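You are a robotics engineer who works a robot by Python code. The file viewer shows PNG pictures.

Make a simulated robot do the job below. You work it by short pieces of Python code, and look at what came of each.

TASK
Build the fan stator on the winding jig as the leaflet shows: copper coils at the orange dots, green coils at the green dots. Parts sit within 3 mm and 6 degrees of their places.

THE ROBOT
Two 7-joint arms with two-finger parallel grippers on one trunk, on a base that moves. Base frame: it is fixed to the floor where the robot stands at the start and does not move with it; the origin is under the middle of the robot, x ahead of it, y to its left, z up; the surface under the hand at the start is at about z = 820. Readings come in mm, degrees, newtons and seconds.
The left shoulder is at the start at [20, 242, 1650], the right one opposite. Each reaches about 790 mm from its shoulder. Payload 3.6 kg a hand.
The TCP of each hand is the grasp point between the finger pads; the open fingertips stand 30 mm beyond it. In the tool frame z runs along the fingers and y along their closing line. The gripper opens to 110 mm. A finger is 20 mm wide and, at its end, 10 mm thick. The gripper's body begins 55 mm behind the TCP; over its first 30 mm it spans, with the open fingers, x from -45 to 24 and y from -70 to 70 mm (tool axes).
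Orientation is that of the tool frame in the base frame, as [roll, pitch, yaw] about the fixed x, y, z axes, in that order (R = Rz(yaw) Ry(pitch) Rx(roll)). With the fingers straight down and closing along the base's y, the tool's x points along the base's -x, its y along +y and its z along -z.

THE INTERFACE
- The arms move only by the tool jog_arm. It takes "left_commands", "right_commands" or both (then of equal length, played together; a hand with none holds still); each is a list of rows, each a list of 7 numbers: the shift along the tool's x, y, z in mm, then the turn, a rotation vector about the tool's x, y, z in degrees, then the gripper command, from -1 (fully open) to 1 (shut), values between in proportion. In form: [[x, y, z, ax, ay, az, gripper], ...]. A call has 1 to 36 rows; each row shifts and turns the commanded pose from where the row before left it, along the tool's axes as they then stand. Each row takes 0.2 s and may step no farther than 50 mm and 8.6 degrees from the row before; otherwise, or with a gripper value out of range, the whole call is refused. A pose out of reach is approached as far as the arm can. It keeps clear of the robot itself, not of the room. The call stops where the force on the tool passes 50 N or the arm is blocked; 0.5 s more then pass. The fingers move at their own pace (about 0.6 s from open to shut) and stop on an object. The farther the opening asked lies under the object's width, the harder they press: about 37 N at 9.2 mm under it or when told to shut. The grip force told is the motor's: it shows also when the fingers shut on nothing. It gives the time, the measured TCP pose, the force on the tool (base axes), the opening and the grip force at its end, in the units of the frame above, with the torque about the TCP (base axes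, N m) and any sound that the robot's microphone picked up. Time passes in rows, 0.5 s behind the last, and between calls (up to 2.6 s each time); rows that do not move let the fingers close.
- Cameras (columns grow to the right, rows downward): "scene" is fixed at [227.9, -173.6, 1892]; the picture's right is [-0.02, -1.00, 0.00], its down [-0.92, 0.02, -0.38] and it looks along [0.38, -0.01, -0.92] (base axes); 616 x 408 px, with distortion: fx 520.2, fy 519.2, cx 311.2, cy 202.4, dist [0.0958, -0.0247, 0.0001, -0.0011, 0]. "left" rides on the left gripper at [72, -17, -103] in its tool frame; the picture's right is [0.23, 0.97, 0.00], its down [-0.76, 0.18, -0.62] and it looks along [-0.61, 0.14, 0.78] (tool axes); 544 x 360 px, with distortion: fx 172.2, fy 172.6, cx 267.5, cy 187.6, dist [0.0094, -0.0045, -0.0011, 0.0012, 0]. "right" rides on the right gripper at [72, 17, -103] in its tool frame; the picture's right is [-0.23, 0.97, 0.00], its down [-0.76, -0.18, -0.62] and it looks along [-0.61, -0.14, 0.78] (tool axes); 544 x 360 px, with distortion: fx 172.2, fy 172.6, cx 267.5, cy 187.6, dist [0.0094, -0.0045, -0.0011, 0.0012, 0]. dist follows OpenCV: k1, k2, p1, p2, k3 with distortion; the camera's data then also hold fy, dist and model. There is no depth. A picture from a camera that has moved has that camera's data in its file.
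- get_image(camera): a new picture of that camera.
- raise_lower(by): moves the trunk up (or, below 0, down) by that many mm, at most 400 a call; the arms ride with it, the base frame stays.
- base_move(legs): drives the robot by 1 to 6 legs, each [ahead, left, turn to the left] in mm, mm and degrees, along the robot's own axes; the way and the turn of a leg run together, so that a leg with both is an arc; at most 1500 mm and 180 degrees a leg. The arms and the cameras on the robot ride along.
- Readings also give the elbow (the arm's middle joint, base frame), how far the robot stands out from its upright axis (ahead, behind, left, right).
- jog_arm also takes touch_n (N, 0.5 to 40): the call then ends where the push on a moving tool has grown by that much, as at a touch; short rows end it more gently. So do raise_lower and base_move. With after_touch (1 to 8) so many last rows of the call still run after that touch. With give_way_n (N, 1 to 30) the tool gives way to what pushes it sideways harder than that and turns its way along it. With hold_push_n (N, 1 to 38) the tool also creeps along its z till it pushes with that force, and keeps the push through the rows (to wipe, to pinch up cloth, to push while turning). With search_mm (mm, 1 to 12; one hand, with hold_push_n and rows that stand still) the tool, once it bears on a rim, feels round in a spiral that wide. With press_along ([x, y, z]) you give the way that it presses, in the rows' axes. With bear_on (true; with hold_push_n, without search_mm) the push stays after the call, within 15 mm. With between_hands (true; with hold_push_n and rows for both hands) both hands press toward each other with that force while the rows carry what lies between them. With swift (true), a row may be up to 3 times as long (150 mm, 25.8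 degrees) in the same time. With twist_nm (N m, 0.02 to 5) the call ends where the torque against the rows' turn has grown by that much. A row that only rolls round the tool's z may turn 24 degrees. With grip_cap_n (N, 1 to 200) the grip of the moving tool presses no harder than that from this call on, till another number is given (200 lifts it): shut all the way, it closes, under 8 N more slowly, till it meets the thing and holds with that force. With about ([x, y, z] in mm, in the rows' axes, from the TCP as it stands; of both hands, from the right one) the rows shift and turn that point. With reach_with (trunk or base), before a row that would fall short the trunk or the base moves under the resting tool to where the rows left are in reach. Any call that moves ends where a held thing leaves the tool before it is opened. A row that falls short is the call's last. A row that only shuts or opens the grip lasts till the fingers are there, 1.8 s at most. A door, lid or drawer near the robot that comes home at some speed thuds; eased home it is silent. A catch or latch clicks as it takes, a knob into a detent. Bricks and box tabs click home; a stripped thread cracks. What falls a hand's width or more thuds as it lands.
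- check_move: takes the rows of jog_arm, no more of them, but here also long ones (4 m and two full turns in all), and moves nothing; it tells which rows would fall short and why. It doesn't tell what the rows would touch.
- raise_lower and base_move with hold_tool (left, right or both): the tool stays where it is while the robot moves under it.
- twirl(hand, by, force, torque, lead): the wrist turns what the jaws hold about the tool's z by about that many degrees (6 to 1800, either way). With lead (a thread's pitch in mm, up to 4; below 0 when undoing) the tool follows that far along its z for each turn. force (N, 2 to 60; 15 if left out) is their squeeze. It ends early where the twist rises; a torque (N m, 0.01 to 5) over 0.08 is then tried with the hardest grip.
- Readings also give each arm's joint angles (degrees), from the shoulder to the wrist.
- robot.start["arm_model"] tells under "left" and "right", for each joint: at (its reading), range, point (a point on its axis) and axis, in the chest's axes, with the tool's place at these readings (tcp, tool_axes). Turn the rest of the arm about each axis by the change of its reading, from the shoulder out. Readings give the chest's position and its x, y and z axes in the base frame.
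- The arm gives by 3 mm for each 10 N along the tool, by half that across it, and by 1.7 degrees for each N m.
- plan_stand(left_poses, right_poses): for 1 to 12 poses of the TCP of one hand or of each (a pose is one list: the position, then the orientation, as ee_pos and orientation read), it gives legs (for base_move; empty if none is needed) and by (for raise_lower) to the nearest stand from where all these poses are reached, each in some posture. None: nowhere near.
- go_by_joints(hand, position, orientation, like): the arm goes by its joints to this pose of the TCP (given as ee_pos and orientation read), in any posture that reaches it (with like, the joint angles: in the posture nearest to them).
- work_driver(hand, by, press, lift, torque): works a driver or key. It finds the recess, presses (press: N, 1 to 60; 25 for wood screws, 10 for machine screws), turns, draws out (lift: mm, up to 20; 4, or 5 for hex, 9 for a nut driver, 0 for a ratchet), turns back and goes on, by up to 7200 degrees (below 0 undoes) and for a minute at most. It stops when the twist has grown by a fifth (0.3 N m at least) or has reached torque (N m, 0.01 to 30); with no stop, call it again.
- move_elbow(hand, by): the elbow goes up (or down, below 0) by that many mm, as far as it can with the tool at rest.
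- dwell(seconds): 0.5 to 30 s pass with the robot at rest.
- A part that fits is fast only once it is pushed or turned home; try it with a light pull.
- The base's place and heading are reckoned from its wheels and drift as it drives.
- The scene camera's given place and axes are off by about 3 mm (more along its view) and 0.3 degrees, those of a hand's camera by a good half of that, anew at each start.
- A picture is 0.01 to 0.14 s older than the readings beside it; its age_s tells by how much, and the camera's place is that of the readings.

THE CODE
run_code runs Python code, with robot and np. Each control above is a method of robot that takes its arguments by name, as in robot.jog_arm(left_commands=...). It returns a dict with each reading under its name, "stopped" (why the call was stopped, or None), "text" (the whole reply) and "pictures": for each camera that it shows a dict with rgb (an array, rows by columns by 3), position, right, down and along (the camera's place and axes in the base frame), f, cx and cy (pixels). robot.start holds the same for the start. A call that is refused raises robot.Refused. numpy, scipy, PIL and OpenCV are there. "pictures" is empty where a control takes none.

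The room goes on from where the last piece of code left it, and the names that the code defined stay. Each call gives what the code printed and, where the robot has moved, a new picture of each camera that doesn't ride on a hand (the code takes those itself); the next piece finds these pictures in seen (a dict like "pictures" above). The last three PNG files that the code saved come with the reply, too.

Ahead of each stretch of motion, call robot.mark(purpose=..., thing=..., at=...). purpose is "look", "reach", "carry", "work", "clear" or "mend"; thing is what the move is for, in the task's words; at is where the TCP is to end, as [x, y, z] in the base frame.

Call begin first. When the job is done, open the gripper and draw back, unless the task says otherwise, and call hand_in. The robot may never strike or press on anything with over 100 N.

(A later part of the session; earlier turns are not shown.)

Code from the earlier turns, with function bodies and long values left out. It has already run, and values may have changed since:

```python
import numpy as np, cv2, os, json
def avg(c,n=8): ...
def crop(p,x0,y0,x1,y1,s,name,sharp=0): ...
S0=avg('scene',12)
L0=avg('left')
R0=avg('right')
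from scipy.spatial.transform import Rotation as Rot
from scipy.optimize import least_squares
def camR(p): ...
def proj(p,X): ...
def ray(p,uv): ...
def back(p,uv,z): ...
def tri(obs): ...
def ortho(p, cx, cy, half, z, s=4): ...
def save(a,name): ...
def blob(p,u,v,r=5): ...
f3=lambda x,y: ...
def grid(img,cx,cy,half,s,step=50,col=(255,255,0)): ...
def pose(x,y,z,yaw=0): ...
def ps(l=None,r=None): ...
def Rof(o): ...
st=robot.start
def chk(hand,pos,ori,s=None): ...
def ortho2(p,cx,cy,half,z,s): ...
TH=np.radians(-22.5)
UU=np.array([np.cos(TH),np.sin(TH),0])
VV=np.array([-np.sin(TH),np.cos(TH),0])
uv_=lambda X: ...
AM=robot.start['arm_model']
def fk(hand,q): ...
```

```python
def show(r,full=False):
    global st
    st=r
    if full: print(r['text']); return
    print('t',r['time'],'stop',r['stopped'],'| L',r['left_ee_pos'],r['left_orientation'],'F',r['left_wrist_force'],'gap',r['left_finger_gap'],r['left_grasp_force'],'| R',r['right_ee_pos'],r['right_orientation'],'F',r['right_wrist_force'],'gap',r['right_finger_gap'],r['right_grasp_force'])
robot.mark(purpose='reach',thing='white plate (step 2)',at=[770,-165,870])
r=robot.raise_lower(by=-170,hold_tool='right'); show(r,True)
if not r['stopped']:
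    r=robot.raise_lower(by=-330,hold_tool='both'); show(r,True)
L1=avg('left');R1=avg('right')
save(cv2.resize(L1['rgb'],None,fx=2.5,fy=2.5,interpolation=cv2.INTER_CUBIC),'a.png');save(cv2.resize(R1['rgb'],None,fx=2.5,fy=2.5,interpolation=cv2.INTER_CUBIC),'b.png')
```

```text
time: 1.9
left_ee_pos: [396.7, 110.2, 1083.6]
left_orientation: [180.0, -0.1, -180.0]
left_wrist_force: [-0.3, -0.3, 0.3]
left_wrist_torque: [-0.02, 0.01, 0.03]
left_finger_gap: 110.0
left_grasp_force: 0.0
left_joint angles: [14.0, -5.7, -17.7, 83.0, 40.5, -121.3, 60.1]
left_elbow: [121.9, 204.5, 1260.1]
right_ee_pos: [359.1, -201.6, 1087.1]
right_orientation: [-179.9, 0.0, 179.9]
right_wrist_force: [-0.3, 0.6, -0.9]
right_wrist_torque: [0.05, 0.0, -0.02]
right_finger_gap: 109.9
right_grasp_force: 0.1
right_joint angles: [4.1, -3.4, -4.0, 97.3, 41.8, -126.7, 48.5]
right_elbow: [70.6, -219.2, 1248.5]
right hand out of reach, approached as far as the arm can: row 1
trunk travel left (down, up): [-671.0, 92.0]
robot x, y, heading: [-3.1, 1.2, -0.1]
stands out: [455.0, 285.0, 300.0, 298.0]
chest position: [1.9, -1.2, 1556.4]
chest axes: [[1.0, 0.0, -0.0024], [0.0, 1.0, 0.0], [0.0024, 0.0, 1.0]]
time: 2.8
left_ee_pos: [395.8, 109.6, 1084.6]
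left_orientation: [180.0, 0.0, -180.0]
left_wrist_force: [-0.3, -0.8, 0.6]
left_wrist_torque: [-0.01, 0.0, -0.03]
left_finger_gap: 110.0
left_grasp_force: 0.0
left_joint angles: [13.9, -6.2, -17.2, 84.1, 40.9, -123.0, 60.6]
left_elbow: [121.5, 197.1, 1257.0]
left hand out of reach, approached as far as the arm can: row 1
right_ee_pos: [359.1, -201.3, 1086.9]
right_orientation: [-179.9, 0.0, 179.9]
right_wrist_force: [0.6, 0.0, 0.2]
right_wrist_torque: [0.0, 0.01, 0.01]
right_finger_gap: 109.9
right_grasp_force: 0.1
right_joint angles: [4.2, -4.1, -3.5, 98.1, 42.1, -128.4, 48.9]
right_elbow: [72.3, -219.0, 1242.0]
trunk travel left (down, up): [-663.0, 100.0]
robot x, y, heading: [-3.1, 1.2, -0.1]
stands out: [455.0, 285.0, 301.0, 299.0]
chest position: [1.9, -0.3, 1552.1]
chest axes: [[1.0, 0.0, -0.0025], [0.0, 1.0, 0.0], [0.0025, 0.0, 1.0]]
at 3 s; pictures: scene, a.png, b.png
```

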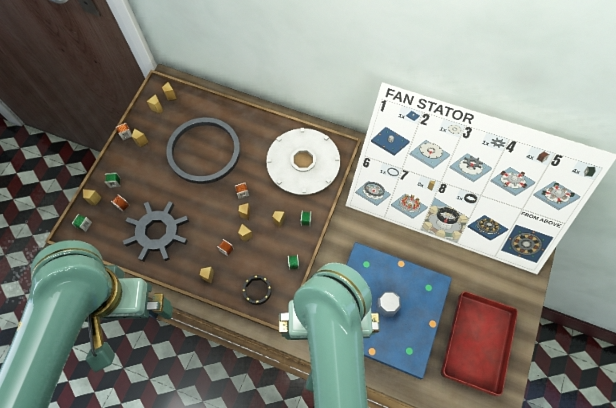

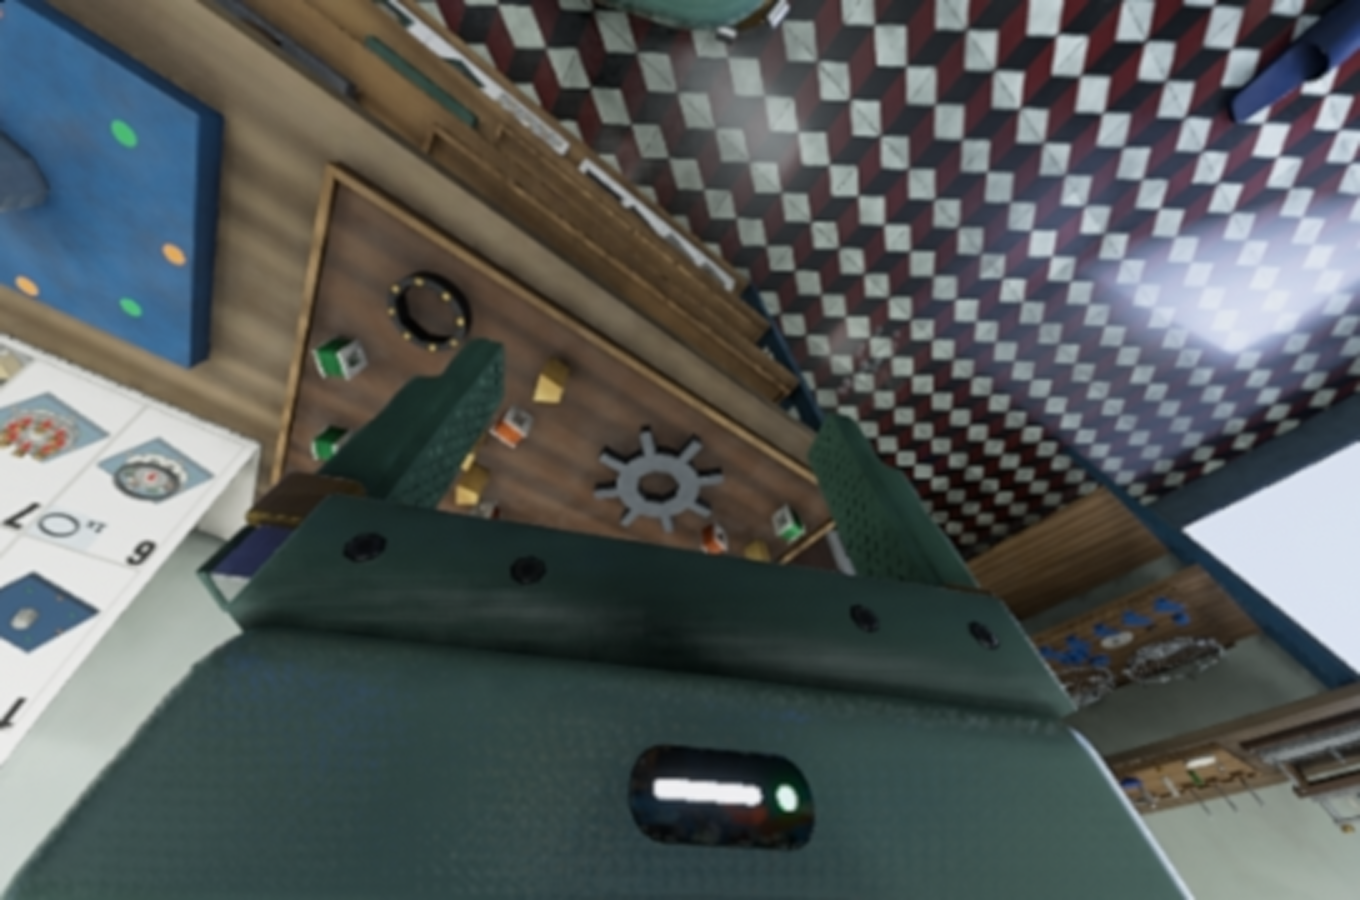

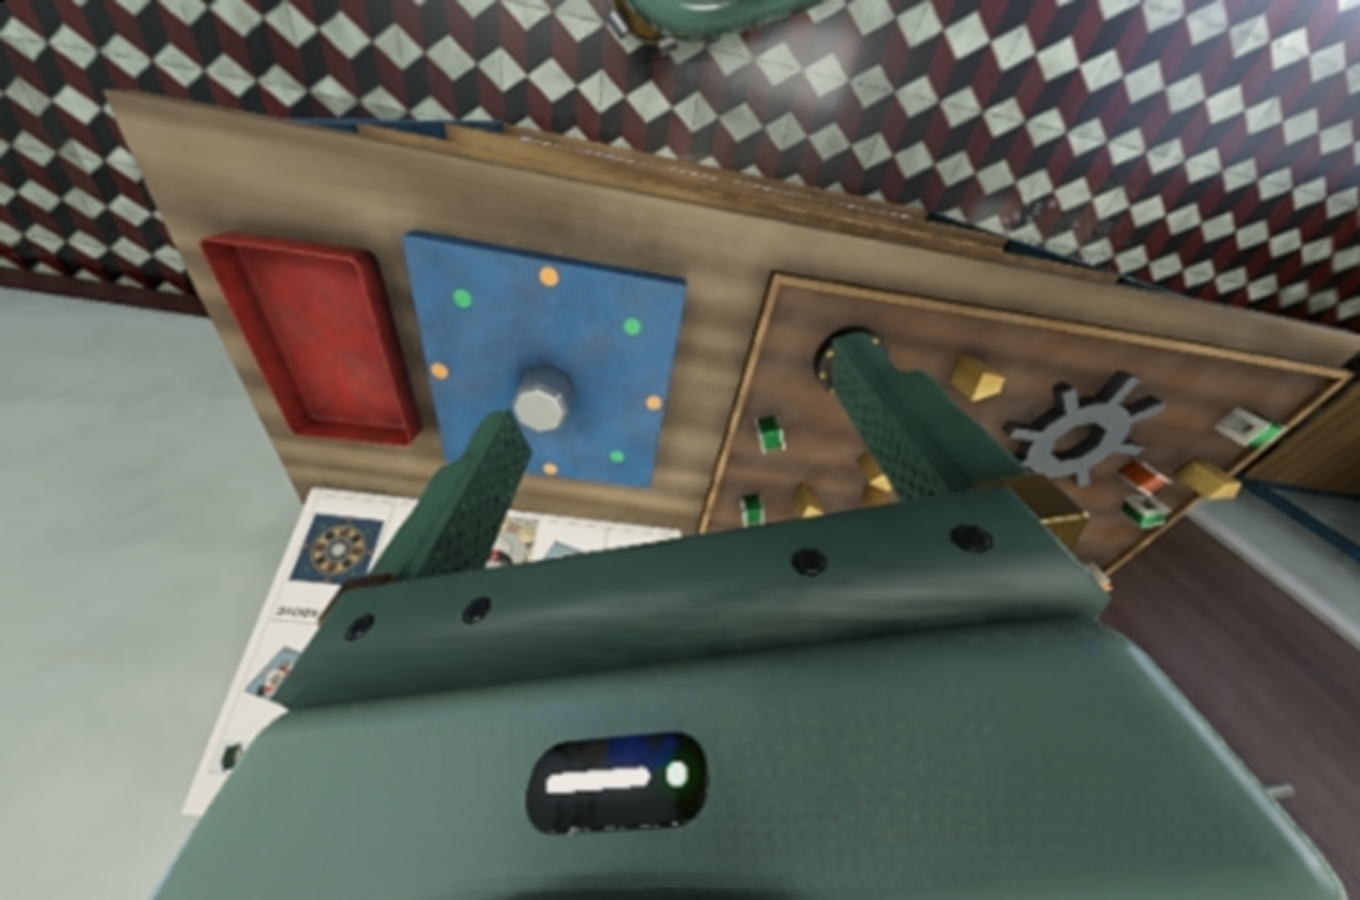

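```python
import time
G=lambda gap: float(np.clip(1-2*gap/110,-1,1))
Rz=lambda a: Rot.from_euler('z',a,degrees=True).as_matrix()
RD=np.diag([-1.,1,-1])
Ry_=lambda yaw: Rz(yaw)@RD      # fingers down; yaw 0: camera toward -x, closing along y
def cur(hand): return np.array(st[hand+'_ee_pos'],float),Rof(st[hand+'_orientation'])
def yaw_of(R): return np.degrees(np.arctan2(-R[1,0],-R[0,0]))
def to_rows(p0,R0,poses):
    rows=[]
    for p,R,g in poses:
        rows.append([*map(float,R0.T@(p-p0)),*map(float,Rot.from_matrix(R0.T@R).as_rotvec(degrees=True)),float(g)]); p0,R0=p,R
    return rows
def plan(p0,R0,g0,wps,blend=35,vmax=46,wmax=8.3,acc=16,vend=5):
    """wps: (pos, R or None, grip or None, [dyaw unwrapped]); rounded corners, ramped speed"""
    P=[np.array(p0,float)];Rs=[R0];Gs=[g0];RV=[]
    for w in wps:
        P.append(np.array(w[0],float)); R=Rs[-1] if w[1] is None else w[1]
        rv=Rot.from_matrix(R@Rs[-1].T).as_rotvec()
        if len(w)>3 and w[3] is not None and rv[2]*w[3]<0 and abs(w[3])>90:
            n=np.linalg.norm(rv); rv=rv/n*(n-2*np.pi)
        RV.append(rv); Rs.append(R); Gs.append(Gs[-1] if w[2] is None else w[2])
    n=len(wps); Ls=[max(np.linalg.norm(P[i+1]-P[i]),1e-6) for i in range(n)]
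    N=200; T=np.linspace(0,n,n*N+1)
    def lin(t):
        i=min(int(t),n-1); return P[i]+(P[i+1]-P[i])*(t-i)
    X=np.array([lin(t) for t in T])
    for i in range(1,n):
        b=blend[i-1] if hasattr(blend,'__len__') else blend
        a0=min(b/Ls[i-1],.5 if i>1 else .8);a1=min(b/Ls[i],.5 if i<n-1 else .8)
        i0=int(round((i-a0)*N));i1=int(round((i+a1)*N))
        if i1-i0<2: continue
        A,B,C=lin(T[i0]),P[i],lin(T[i1]); s=np.r_[np.linspace(0,.5,i*N-i0+1)[:-1],np.linspace(.5,1,i1-i*N+1)][:,None]
        X[i0:i1+1]=(1-s)**2*A+2*s*(1-s)*B+s*s*C
    seg=np.minimum(T[:-1].astype(int),n-1)
    dl=np.linalg.norm(np.diff(X,axis=0),axis=1); da=np.array([np.degrees(np.linalg.norm(RV[i]))/N for i in seg])
    ds=np.maximum(np.maximum(dl,da*vmax/wmax),1e-6); S=np.r_[0,np.cumsum(ds)]; tot=S[-1]
    m=1
    while True:
        k=np.arange(m); v=np.minimum(np.minimum(acc*(k+1),vend+acc*(m-1-k)),vmax)
        if v.sum()>=tot: break
        m+=1
    sk=np.cumsum(v*tot/v.sum()); out=[]
    for s in sk:
        t=np.interp(s,S,T); i=min(int(t),n-1)
        out.append((np.array([np.interp(s,S,X[:,j]) for j in range(3)]),Rot.from_rotvec(RV[i]*(t-i)).as_matrix()@Rs[i],Gs[i]+(Gs[i+1]-Gs[i])*(t-i)))
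    return out
GR={'left':-1.,'right':-1.}
p0,R0_=cur('right')
pl=plan(p0,R0_,-1,[([170,-300,910],Ry_(0),None)])
rowsR=to_rows(p0,R0_,pl); print(np.array(rowsR))
print(robot.check_move(right_commands=rowsR)['text'])
```

```text
[[ 10.25  -5.35   9.6   -0.01  -0.    -0.01  -1.  ]
 [ 20.49 -10.71  19.21  -0.01  -0.    -0.01  -1.  ]
 [ 29.46 -15.39  27.61  -0.02  -0.    -0.02  -1.  ]
 [ 29.47 -15.39  27.6   -0.02  -0.    -0.02  -1.  ]
 [ 29.47 -15.39  27.6   -0.02  -0.    -0.02  -1.  ]
 [ 29.48 -15.39  27.59  -0.02  -0.    -0.02  -1.  ]
 [ 23.71 -12.38  22.19  -0.01  -0.    -0.01  -1.  ]
 [ 13.46  -7.03  12.59  -0.01  -0.    -0.01  -1.  ]
 [  3.21  -1.67   3.    -0.    -0.    -0.    -1.  ]]
every row is in reach
at 3 s; pictures: scene
```

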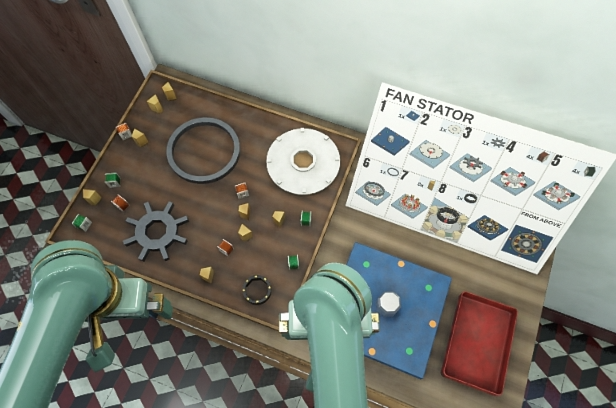

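```python
pl=plan(p0,R0_,-1,[([140,-300,930],Ry_(0),None)])
rowsR=to_rows(p0,R0_,pl); c=robot.check_move(right_commands=rowsR)['text']; print(c)
assert 'every row' in c
robot.mark(purpose='clear',thing='right hand out of the bench\'s way',at=[140,-300,930])
r=robot.jog_arm(right_commands=rowsR); show(r); print(r['pictures'].keys())
robot.mark(purpose='reach',thing='white plate (step 2)',at=[770,-165,870])
r=robot.move_elbow(hand='left',by=150); show(r,True)
```

```text
every row is in reach
t 5.0 stop None | L [395.6, 109.6, 1084.4] [180.0, 0.0, -180.0] F [-0.1, -0.1, -0.8] gap 110.0 0.1 | R [139.3, -300.1, 928.2] [-179.9, 0.0, 179.9] F [-0.4, -0.2, 0.0] gap 109.9 0.1
dict_keys([])
time: 7.2
left_ee_pos: [395.2, 109.8, 1083.4]
left_orientation: [180.0, 0.0, -179.9]
left_wrist_force: [0.3, -0.6, 0.3]
left_wrist_torque: [-0.01, -0.02, 0.04]
left_finger_gap: 110.0
left_grasp_force: 0.1
left_joint angles: [62.8, 23.5, -103.6, 84.3, 86.6, -76.4, 91.1]
left_elbow: [283.3, 338.9, 1406.4]
right_ee_pos: [139.6, -300.1, 928.1]
right_orientation: [-179.9, -0.1, 179.9]
right_wrist_force: [0.2, -1.5, 0.2]
right_wrist_torque: [0.0, 0.01, -0.02]
right_finger_gap: 109.9
right_grasp_force: 0.1
right_joint angles: [-29.5, 15.5, -5.2, 94.2, 32.9, -74.5, 27.6]
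right_elbow: [-105.5, -324.0, 1274.3]
trunk travel left (down, up): [-663.0, 100.0]
robot x, y, heading: [-3.1, 1.2, -0.1]
stands out: [450.0, 285.0, 412.0, 382.0]
chest position: [1.0, -0.3, 1550.3]
chest axes: [[1.0, 0.0001, -0.0026], [-0.0001, 1.0, 0.0001], [0.0026, -0.0001, 1.0]]
at 7 s; pictures: scene
```

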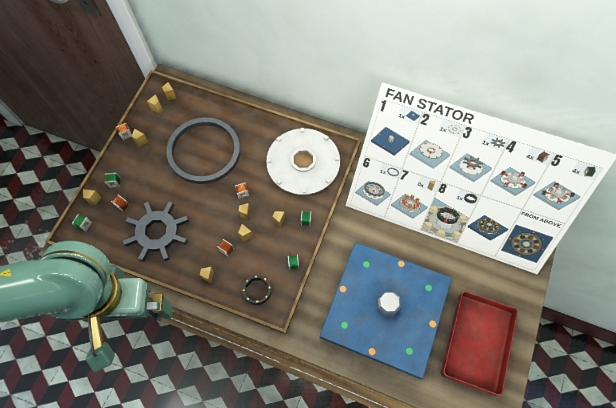

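```python
S1=avg('scene',12)
r=robot.raise_lower(by=-230,hold_tool='left'); show(r,True)
if not r['stopped'] and 'out of reach' not in r['text']:
    r=robot.raise_lower(by=-90); show(r,True)
L2=avg('left'); R2=avg('right',3)
big=lambda p,s=2.5: cv2.resize(p['rgb'].astype(np.float32),None,fx=s,fy=s,interpolation=cv2.INTER_CUBIC)
save(big(L2),'a.png');save(big(R2),'b.png')
```

```text
time: 11.1
left_ee_pos: [396.7, 110.6, 1084.6]
left_orientation: [180.0, 0.0, -180.0]
left_wrist_force: [0.1, 0.3, 0.1]
left_wrist_torque: [-0.03, -0.04, -0.01]
left_finger_gap: 110.0
left_grasp_force: 0.0
left_joint angles: [93.7, 32.6, -98.9, 112.4, 117.2, -98.3, 110.0]
left_elbow: [317.4, 387.8, 1317.8]
right_ee_pos: [140.0, -299.7, 699.8]
right_orientation: [-179.9, 0.0, 179.9]
right_wrist_force: [0.4, -0.5, -0.5]
right_wrist_torque: [0.0, 0.0, 0.01]
right_finger_gap: 109.9
right_grasp_force: 0.0
right_joint angles: [-29.7, 17.0, -6.0, 96.2, 32.4, -72.7, 28.8]
right_elbow: [-94.6, -329.8, 1050.8]
trunk travel left (down, up): [-433.0, 330.0]
robot x, y, heading: [-3.1, 1.2, -0.1]
stands out: [452.0, 285.0, 449.0, 391.0]
chest position: [19.7, 0.0, 1319.9]
chest axes: [[0.9985, 0.0, -0.0549], [0.0, 1.0, 0.0], [0.0549, 0.0, 0.9985]]
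time: 12.8
left_ee_pos: [395.7, 109.3, 994.0]
left_orientation: [180.0, 0.0, -180.0]
left_wrist_force: [0.2, 0.1, -0.3]
left_wrist_torque: [0.02, 0.04, -0.02]
left_finger_gap: 110.0
left_grasp_force: 0.1
left_joint angles: [107.0, 31.3, -110.4, 117.0, 116.7, -86.4, 109.0]
left_elbow: [337.8, 380.3, 1271.2]
right_ee_pos: [140.8, -300.0, 609.8]
right_orientation: [-179.9, 0.0, 179.9]
right_wrist_force: [-0.1, 0.0, -0.1]
right_wrist_torque: [0.01, 0.01, 0.01]
right_finger_gap: 109.9
right_grasp_force: 0.1
right_joint angles: [-29.7, 17.8, -6.4, 97.8, 31.3, -70.3, 29.2]
right_elbow: [-90.9, -331.6, 967.9]
trunk travel left (down, up): [-343.0, 420.0]
robot x, y, heading: [-3.1, 1.2, -0.1]
stands out: [451.0, 285.0, 449.0, 396.0]
chest position: [40.5, 0.7, 1229.4]
chest axes: [[0.9938, 0.0, -0.1112], [0.0, 1.0, 0.0], [0.1112, 0.0, 0.9938]]
at 13 s; pictures: scene, a.png, b.png
```

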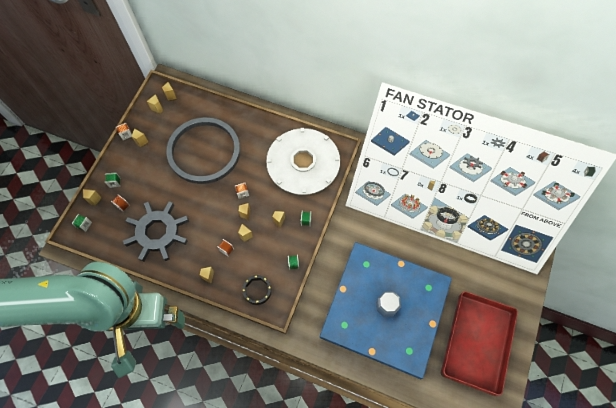

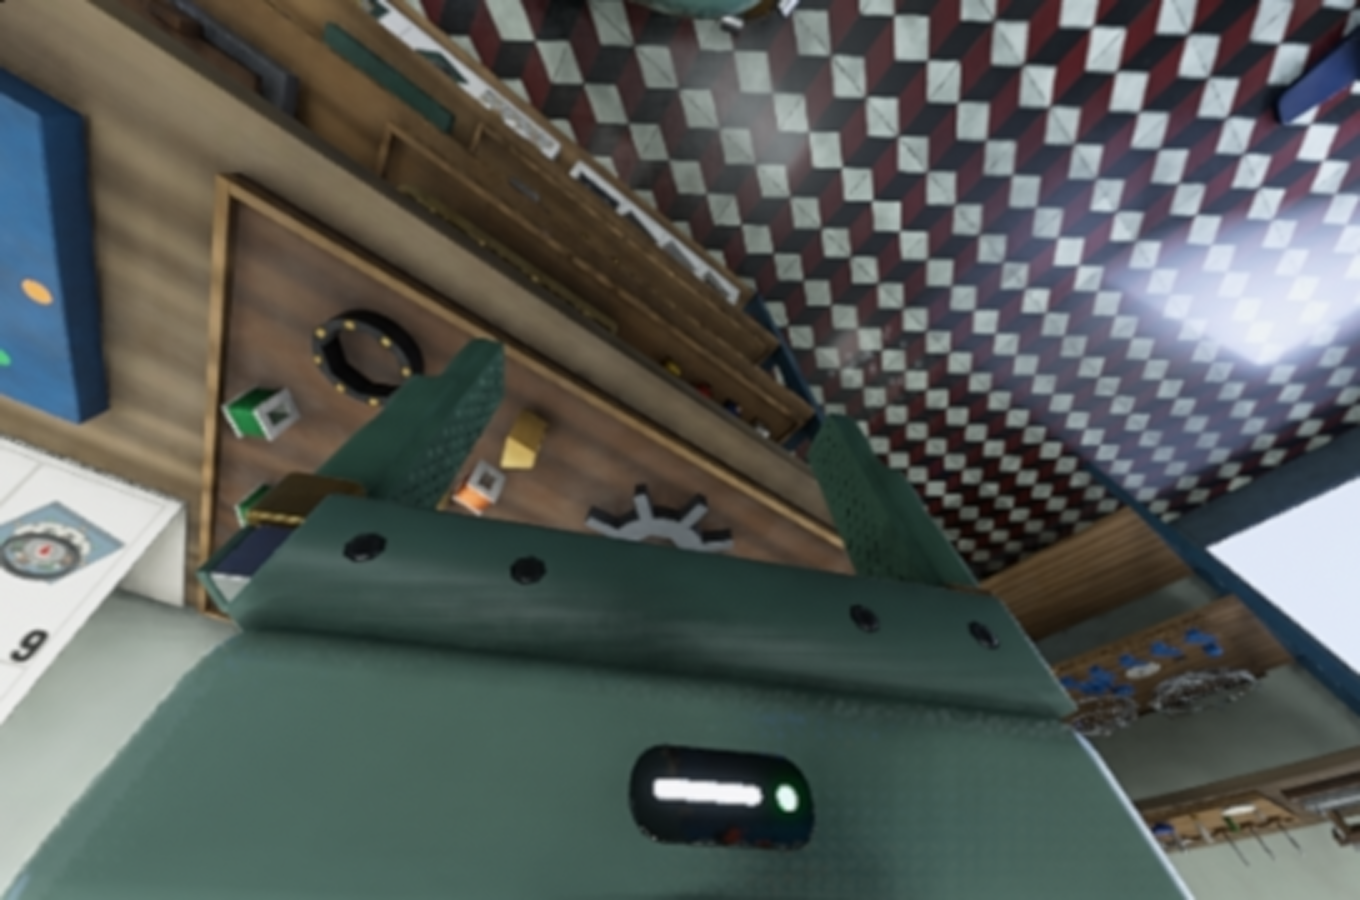

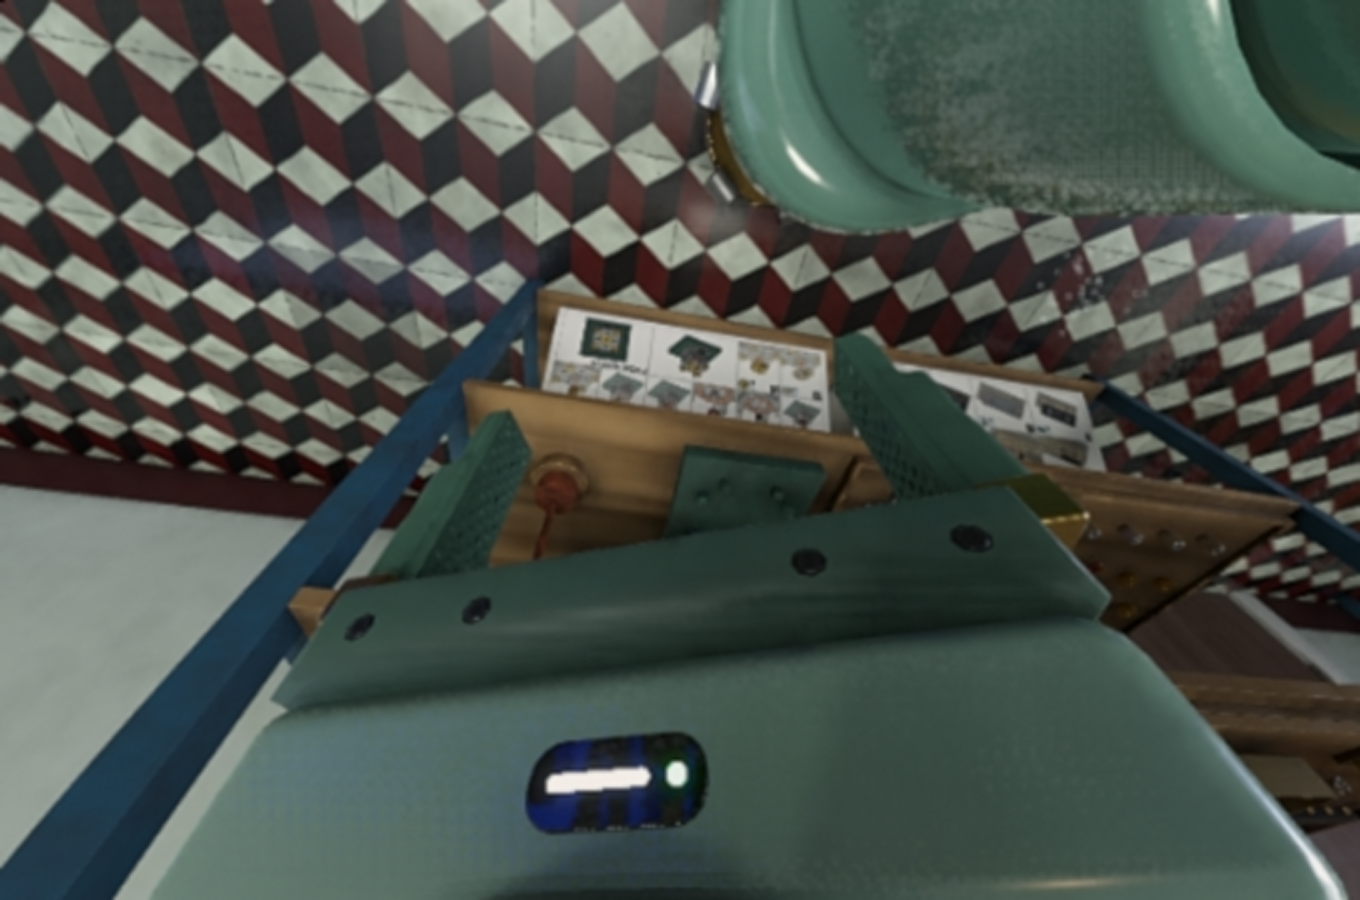

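```python
f25=lambda x,y:(np.array([x,y])+.5)/2.5-.5
pts=[(722,0),(720,100),(705,100),(710,150),(725,198),(760,205),(790,215),(860,232),(940,222),(990,210),(1200,213)]
for z in (60,150,250):
    B=back(R2,[f25(*p) for p in pts],z)[:,:2]-[-3,1]; print(z,B.round().tolist()); print('  support',[ (a,round((B@[np.cos(np.radians(a)),-np.sin(np.radians(a))]).max())) for a in (0,10,15,20,25,30,45,60)])
for a,b in [((540,290),(605,148)),((465,381),(537,152))]:
    X,e=tri([(R2,f25(*a)),(R0,f3(*b))]); print(uv_(X),e)
def chest(d,base):
    th=np.radians(6.38*(d/420)**3); Rb=Rz(base[2]); Rc=Rb@Rot.from_euler('y',th).as_matrix()
    return np.array([base[0],base[1],0])+Rb@np.array([365*np.sin(th)+2,0,1649.5-d]),Rc
def ik(pc,Rc,p,R,q0,ez=None,hand='left'):
    pl=Rc.T@(np.array(p)-pc); Rl=Rc.T@R; rg=np.array(AM[hand]['range'])
    def f(q):
        t,Rt,pts,_=fk(hand,q); e=[*(t-pl),*(Rot.from_matrix(Rt@Rl.T).as_rotvec()*300)]
        if ez is not None: e.append(.03*((pc+Rc@pts[3])[2]-ez))
        return np.r_[e,1e-3*(q-q0)]
    s=least_squares(f,np.clip(q0,rg[:,0]+1,rg[:,1]-1),bounds=(rg[:,0],rg[:,1]))
    t,Rt,pts,_=fk(hand,s.x); return s.x,np.linalg.norm(s.fun[:6]),pc+Rc@pts[3]
XY=lambda u,v,z=0: u*UU+v*VV+[0,0,z]
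for rel,ub,vs in [(-18,112,245),(-28,88,245)]:
    vb=vs-242*np.cos(np.radians(rel))-60*np.sin(np.radians(rel)); b=XY(ub,vb); base=(b[0],b[1],-22.5+rel); print('base',base,vb)
    for nm,u,v,z,d in [('jig',530,-135,950,420),('cR',530,-225,930,420),('cFR',594,-199,930,420),('cR',530,-225,880,420),('plate',775,142,865,420),('ring',463,118,865,420),('wn',453,226,885,420),('wn',453,226,950,420),('star',506,365,865,420),('gl',463,517,875,420),('gl',463,517,950,420),('cfar',691,541,875,420),('wfar',818,496,885,600),('wfar',818,496,930,600)]:
        pc,Rc=chest(d,base); q,e,el=ik(pc,Rc,XY(u,v,z),Ry_(-30),np.array([50,40,-70,90,90,-90,90.]),ez=z+190+30)
        print(nm,q.round(),round(e,1),el.round())
```

```text
60 [[-14.0, -210.0], [63.0, -224.0], [59.0, -241.0], [105.0, -243.0], [158.0, -233.0], [177.0, -189.0], [197.0, -152.0], [239.0, -62.0], [251.0, 40.0], [252.0, 101.0], [318.0, 370.0]]
  support [(0, 318), (10, 249), (15, 247), (20, 245), (25, 243), (30, 253), (45, 276), (60, 281)]
150 [[-3.0, -220.0], [64.0, -232.0], [60.0, -247.0], [101.0, -249.0], [146.0, -240.0], [162.0, -203.0], [179.0, -170.0], [215.0, -93.0], [226.0, -5.0], [227.0, 48.0], [284.0, 279.0]]
  support [(0, 284), (10, 231), (15, 232), (20, 234), (25, 235), (30, 247), (45, 273), (60, 281)]
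250 [[10.0, -232.0], [65.0, -242.0], [62.0, -253.0], [95.0, -255.0], [133.0, -248.0], [146.0, -217.0], [160.0, -191.0], [190.0, -127.0], [198.0, -54.0], [199.0, -11.0], [246.0, 179.0]]
  support [(0, 246), (10, 211), (15, 216), (20, 222), (25, 226), (30, 239), (45, 269), (60, 281)]
[ 390.31 -396.12   46.65] [0.10415244679711338, 0.07573320646034606]
[ 395.19 -401.32  330.1 ] [0.33853137882542755, 0.22163865163949545]
base (np.float64(116.25052518368256), np.float64(-12.016509600866861), -40.5) 33.38534271906969
jig [  86.    6.  -93.   85.  112. -103.  122.] 0.0 [ 557.  -65. 1170.]
cR [  81.  -13.  -89.   55.  107. -103.  112.] 0.0 [ 473. -131. 1150.]
cFR [  81.  -11.  -84.   47.  106. -104.  100.] 0.0 [ 485. -124. 1150.]
cR [  69.  -16.  -77.   49.   91. -106.  107.] 0.0 [ 446. -126. 1100.]
plate [  63.   27.  -51.   51.   87. -106.   59.] 0.0 [ 590.   59. 1085.]
ring [  55.   51.  -83.  131.   87. -106.  123.] 0.0 [ 592.  194. 1085.]
wn [  15.   69.  -41.  141.   87. -106.  105.] 0.0 [ 537.  322. 1105.]
wn [  43.   77.  -57.  144.  103. -106.  109.] 14.0 [ 567.  313. 1160.]
star [ 118.   98. -147.  124.   87.  -75.   65.] 0.1 [ 511.  378. 1195.]
gl [ 132.  134. -131.  112.   96. -105.   31.] 0.0 [ 360.  413. 1095.]
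gl [ -66.   52.   66.  118.  109. -105.   36.] 0.0 [ 370.  435. 1165.]
cfar [  29.   61.   -9.   55.   93. -105.   18.] 0.0 [ 561.  282. 1095.]
wfar [ 141.   64. -145.   48.  147.  -98.   15.] 0.0 [ 662.  198. 1105.]
wfar [ 146.   62. -147.   45.  151. -105.   18.] 0.0 [ 660.  193. 1123.]
base (np.float64(104.06914059815566), np.float64(21.290048838337576), -50.5) 59.4949762952931
jig [  86.   16.  -92.   87.  112. -103.  124.] 0.0 [ 567.  -70. 1170.]
cR [  82.   -3.  -87.   58.  108. -103.  114.] 0.0 [ 484. -134. 1150.]
cFR [  81.   -0.  -83.   51.  107. -103.  103.] 0.0 [ 500. -125. 1150.]
cR [  70.   -6.  -75.   52.   92. -105.  109.] 0.0 [ 459. -128. 1100.]
plate [  59.   38.  -48.   57.   90. -106.   63.] 0.0 [ 603.   69. 1085.]
ring [  45.   58.  -72.  132.   87. -106.  125.] 0.0 [ 602.  189. 1085.]
wn [ -13.   69.  -12.  142.   85. -106.  106.] 0.0 [ 544.  321. 1105.]
wn [  -2.   80.  -13.  144.  102. -105.  108.] 22.3 [ 579.  307. 1164.]
star [ 131.  123. -147.  126.   89.  -97.   64.] 0.2 [ 464.  388. 1116.]
gl [ 126.  144. -123.  113.   95. -105.   30.] 0.0 [ 359.  410. 1095.]
gl [ 109.  139. -109.  119.  108. -103.   35.] 0.0 [ 370.  433. 1170.]
cfar [   4.   64.   16.   59.   94. -105.   19.] 0.0 [ 563.  290. 1095.]
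wfar [ 152.   76. -147.   47.  139. -104.   18.] 0.0 [ 661.  196. 1087.]
wfar [ 157.   74. -147.   44.  142. -112.   21.] 0.0 [ 660.  191. 1103.]
at 13 s; pictures: none, as the robot has not moved
```

```python
r=robot.base_move(legs=[[113,20,-44.5]]); show(r,True)
L3=avg('left'); S3=avg('scene',6); R3=avg('right',3)
print({k:v for k,v in L3.items() if k!='rgb'})
save(big(L3,3),'a.png');save(big(R3),'b.png')
```

```text
time: 15.4
left_ee_pos: [465.4, -227.3, 994.2]
left_orientation: [180.0, -0.1, 134.8]
left_wrist_force: [0.5, -1.9, 0.4]
left_wrist_torque: [0.02, 0.0, 0.0]
left_finger_gap: 110.0
left_grasp_force: 0.0
left_joint angles: [106.9, 31.3, -110.4, 116.9, 116.6, -86.4, 109.0]
left_elbow: [616.5, 5.1, 1268.7]
right_ee_pos: [-7.2, -335.2, 609.2]
right_orientation: [180.0, -0.1, 134.6]
right_wrist_force: [0.6, -0.3, 0.3]
right_wrist_torque: [0.03, 0.01, -0.01]
right_finger_gap: 109.9
right_grasp_force: 0.1
right_joint angles: [-29.6, 17.7, -6.5, 97.6, 31.3, -70.2, 29.1]
right_elbow: [-191.8, -192.6, 970.4]
trunk travel left (down, up): [-343.0, 420.0]
robot x, y, heading: [108.9, -22.7, -45.4]
stands out: [452.0, 298.0, 449.0, 395.0]
chest position: [136.0, -52.3, 1230.2]
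chest axes: [[0.6992, -0.7061, -0.1121], [0.7105, 0.7037, -0.0001], [0.0789, -0.0796, 0.9937]]
{'position': array([ 401.2, -190.6, 1097.3]), 'right': array([0.53, 0.85, 0.  ]), 'down': array([ 0.66, -0.42,  0.62]), 'along': array([ 0.53, -0.33, -0.78]), 'f': 172.2, 'cx': 267.5, 'cy': 187.6, 'fy': 172.6, 'dist': array([ 0.01, -0.  , -0.  ,  0.  ,  0.  ]), 'model': 'radial', 'age_s': 0.066, 'sd': np.float32(5.1021724)}
at 15 s; pictures: scene, a.png, b.png
```

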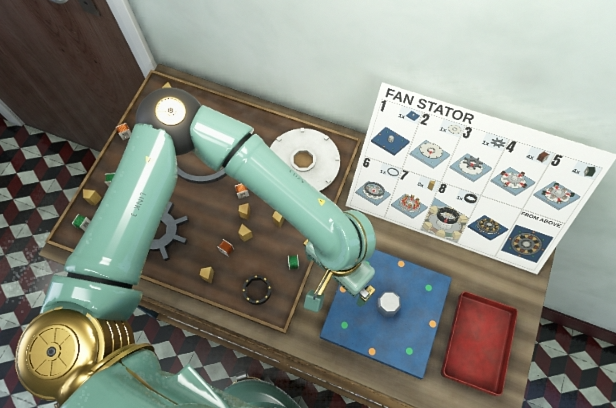

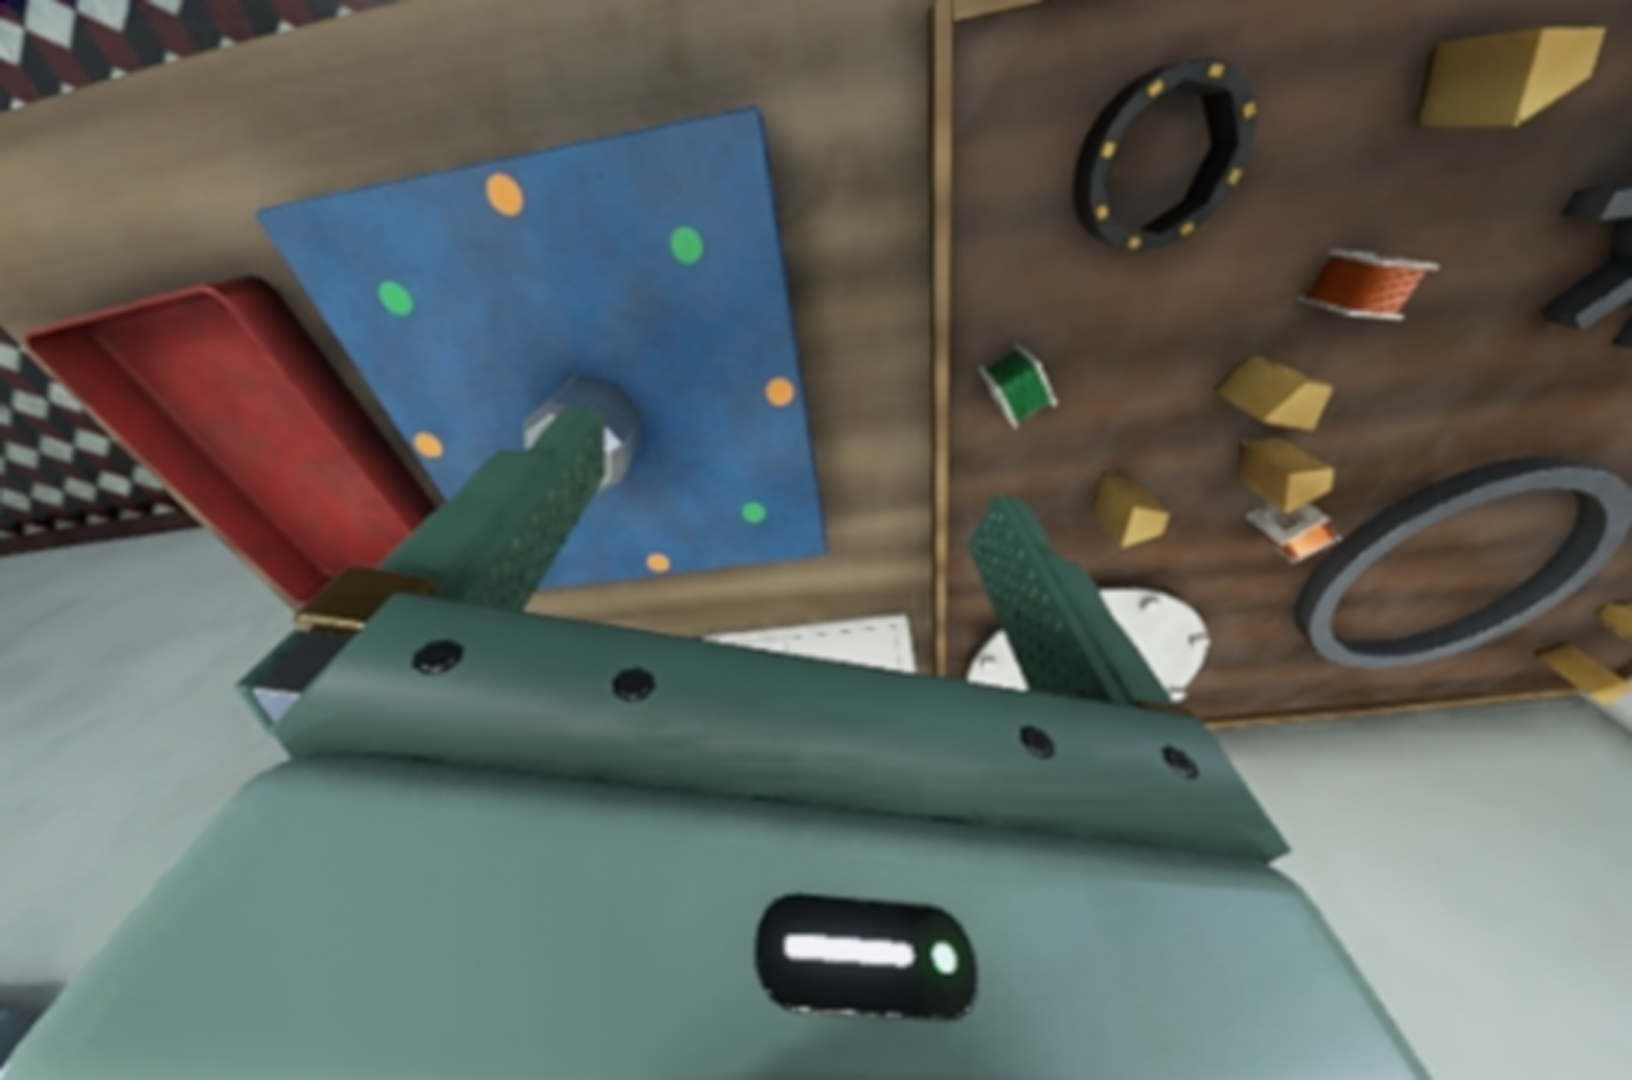

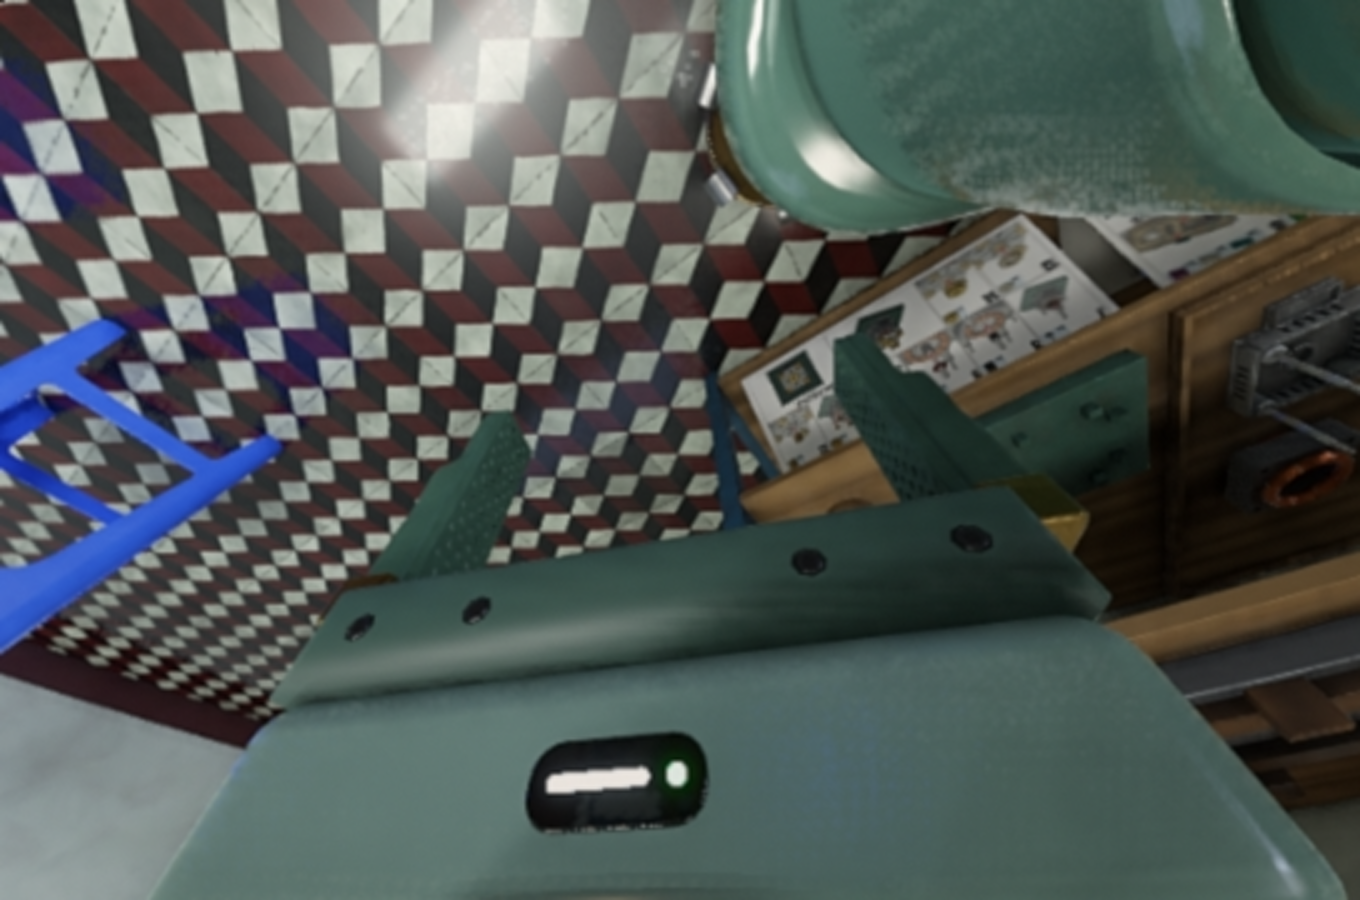

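```python
print(os.cpu_count())
for p,pos,ori in [(L0,[396.7,109.6,1176.8],[180,0,-180]),(L1,[395.8,109.6,1084.6],[180,0,-180]),(L2,[395.7,109.3,994.0],[180,0,-180]),(L3,[465.4,-227.3,994.2],[180,-.1,134.8])]:
    R=Rof(ori); print(R.T@(p['position']-pos), Rot.from_matrix(R.T@camR(p).T).as_rotvec(degrees=True), p['position'])
for i in range(3):
    o=robot.get_image(camera='left'); print(o['text'],o['pictures']['left']['position'].tolist(),o['pictures']['left']['along'].tolist())
L3=avg('left',24)
crop(L3,315,5,544,200,7,'a.png',.3); crop(L3,300,140,544,245,7,'b.png',.3); crop(L2,75,110,230,215,10,'c.png',.3)
```

```text
2
[  72.4  -18.8 -102.5] [-32.53 -25.82  73.75] [ 324.3   90.8 1279.3]
[  71.7  -18.7 -103.3] [-32.43 -25.79  73.77] [ 324.1   90.9 1187.9]
[  72.2  -18.2 -104.5] [-32.52 -25.84  73.77] [ 323.5   91.1 1098.5]
[  71.46  -19.69 -102.98] [-32.5  -25.76  73.94] [ 401.2 -190.6 1097.3]
taken [401.2, -190.6, 1097.3] [0.5264, -0.3301, -0.7835]
taken [401.2, -190.6, 1097.3] [0.5264, -0.3301, -0.7835]
taken [401.2, -190.6, 1097.3] [0.5264, -0.3301, -0.7835]
at 15 s; pictures: a.png, b.png, c.png
```

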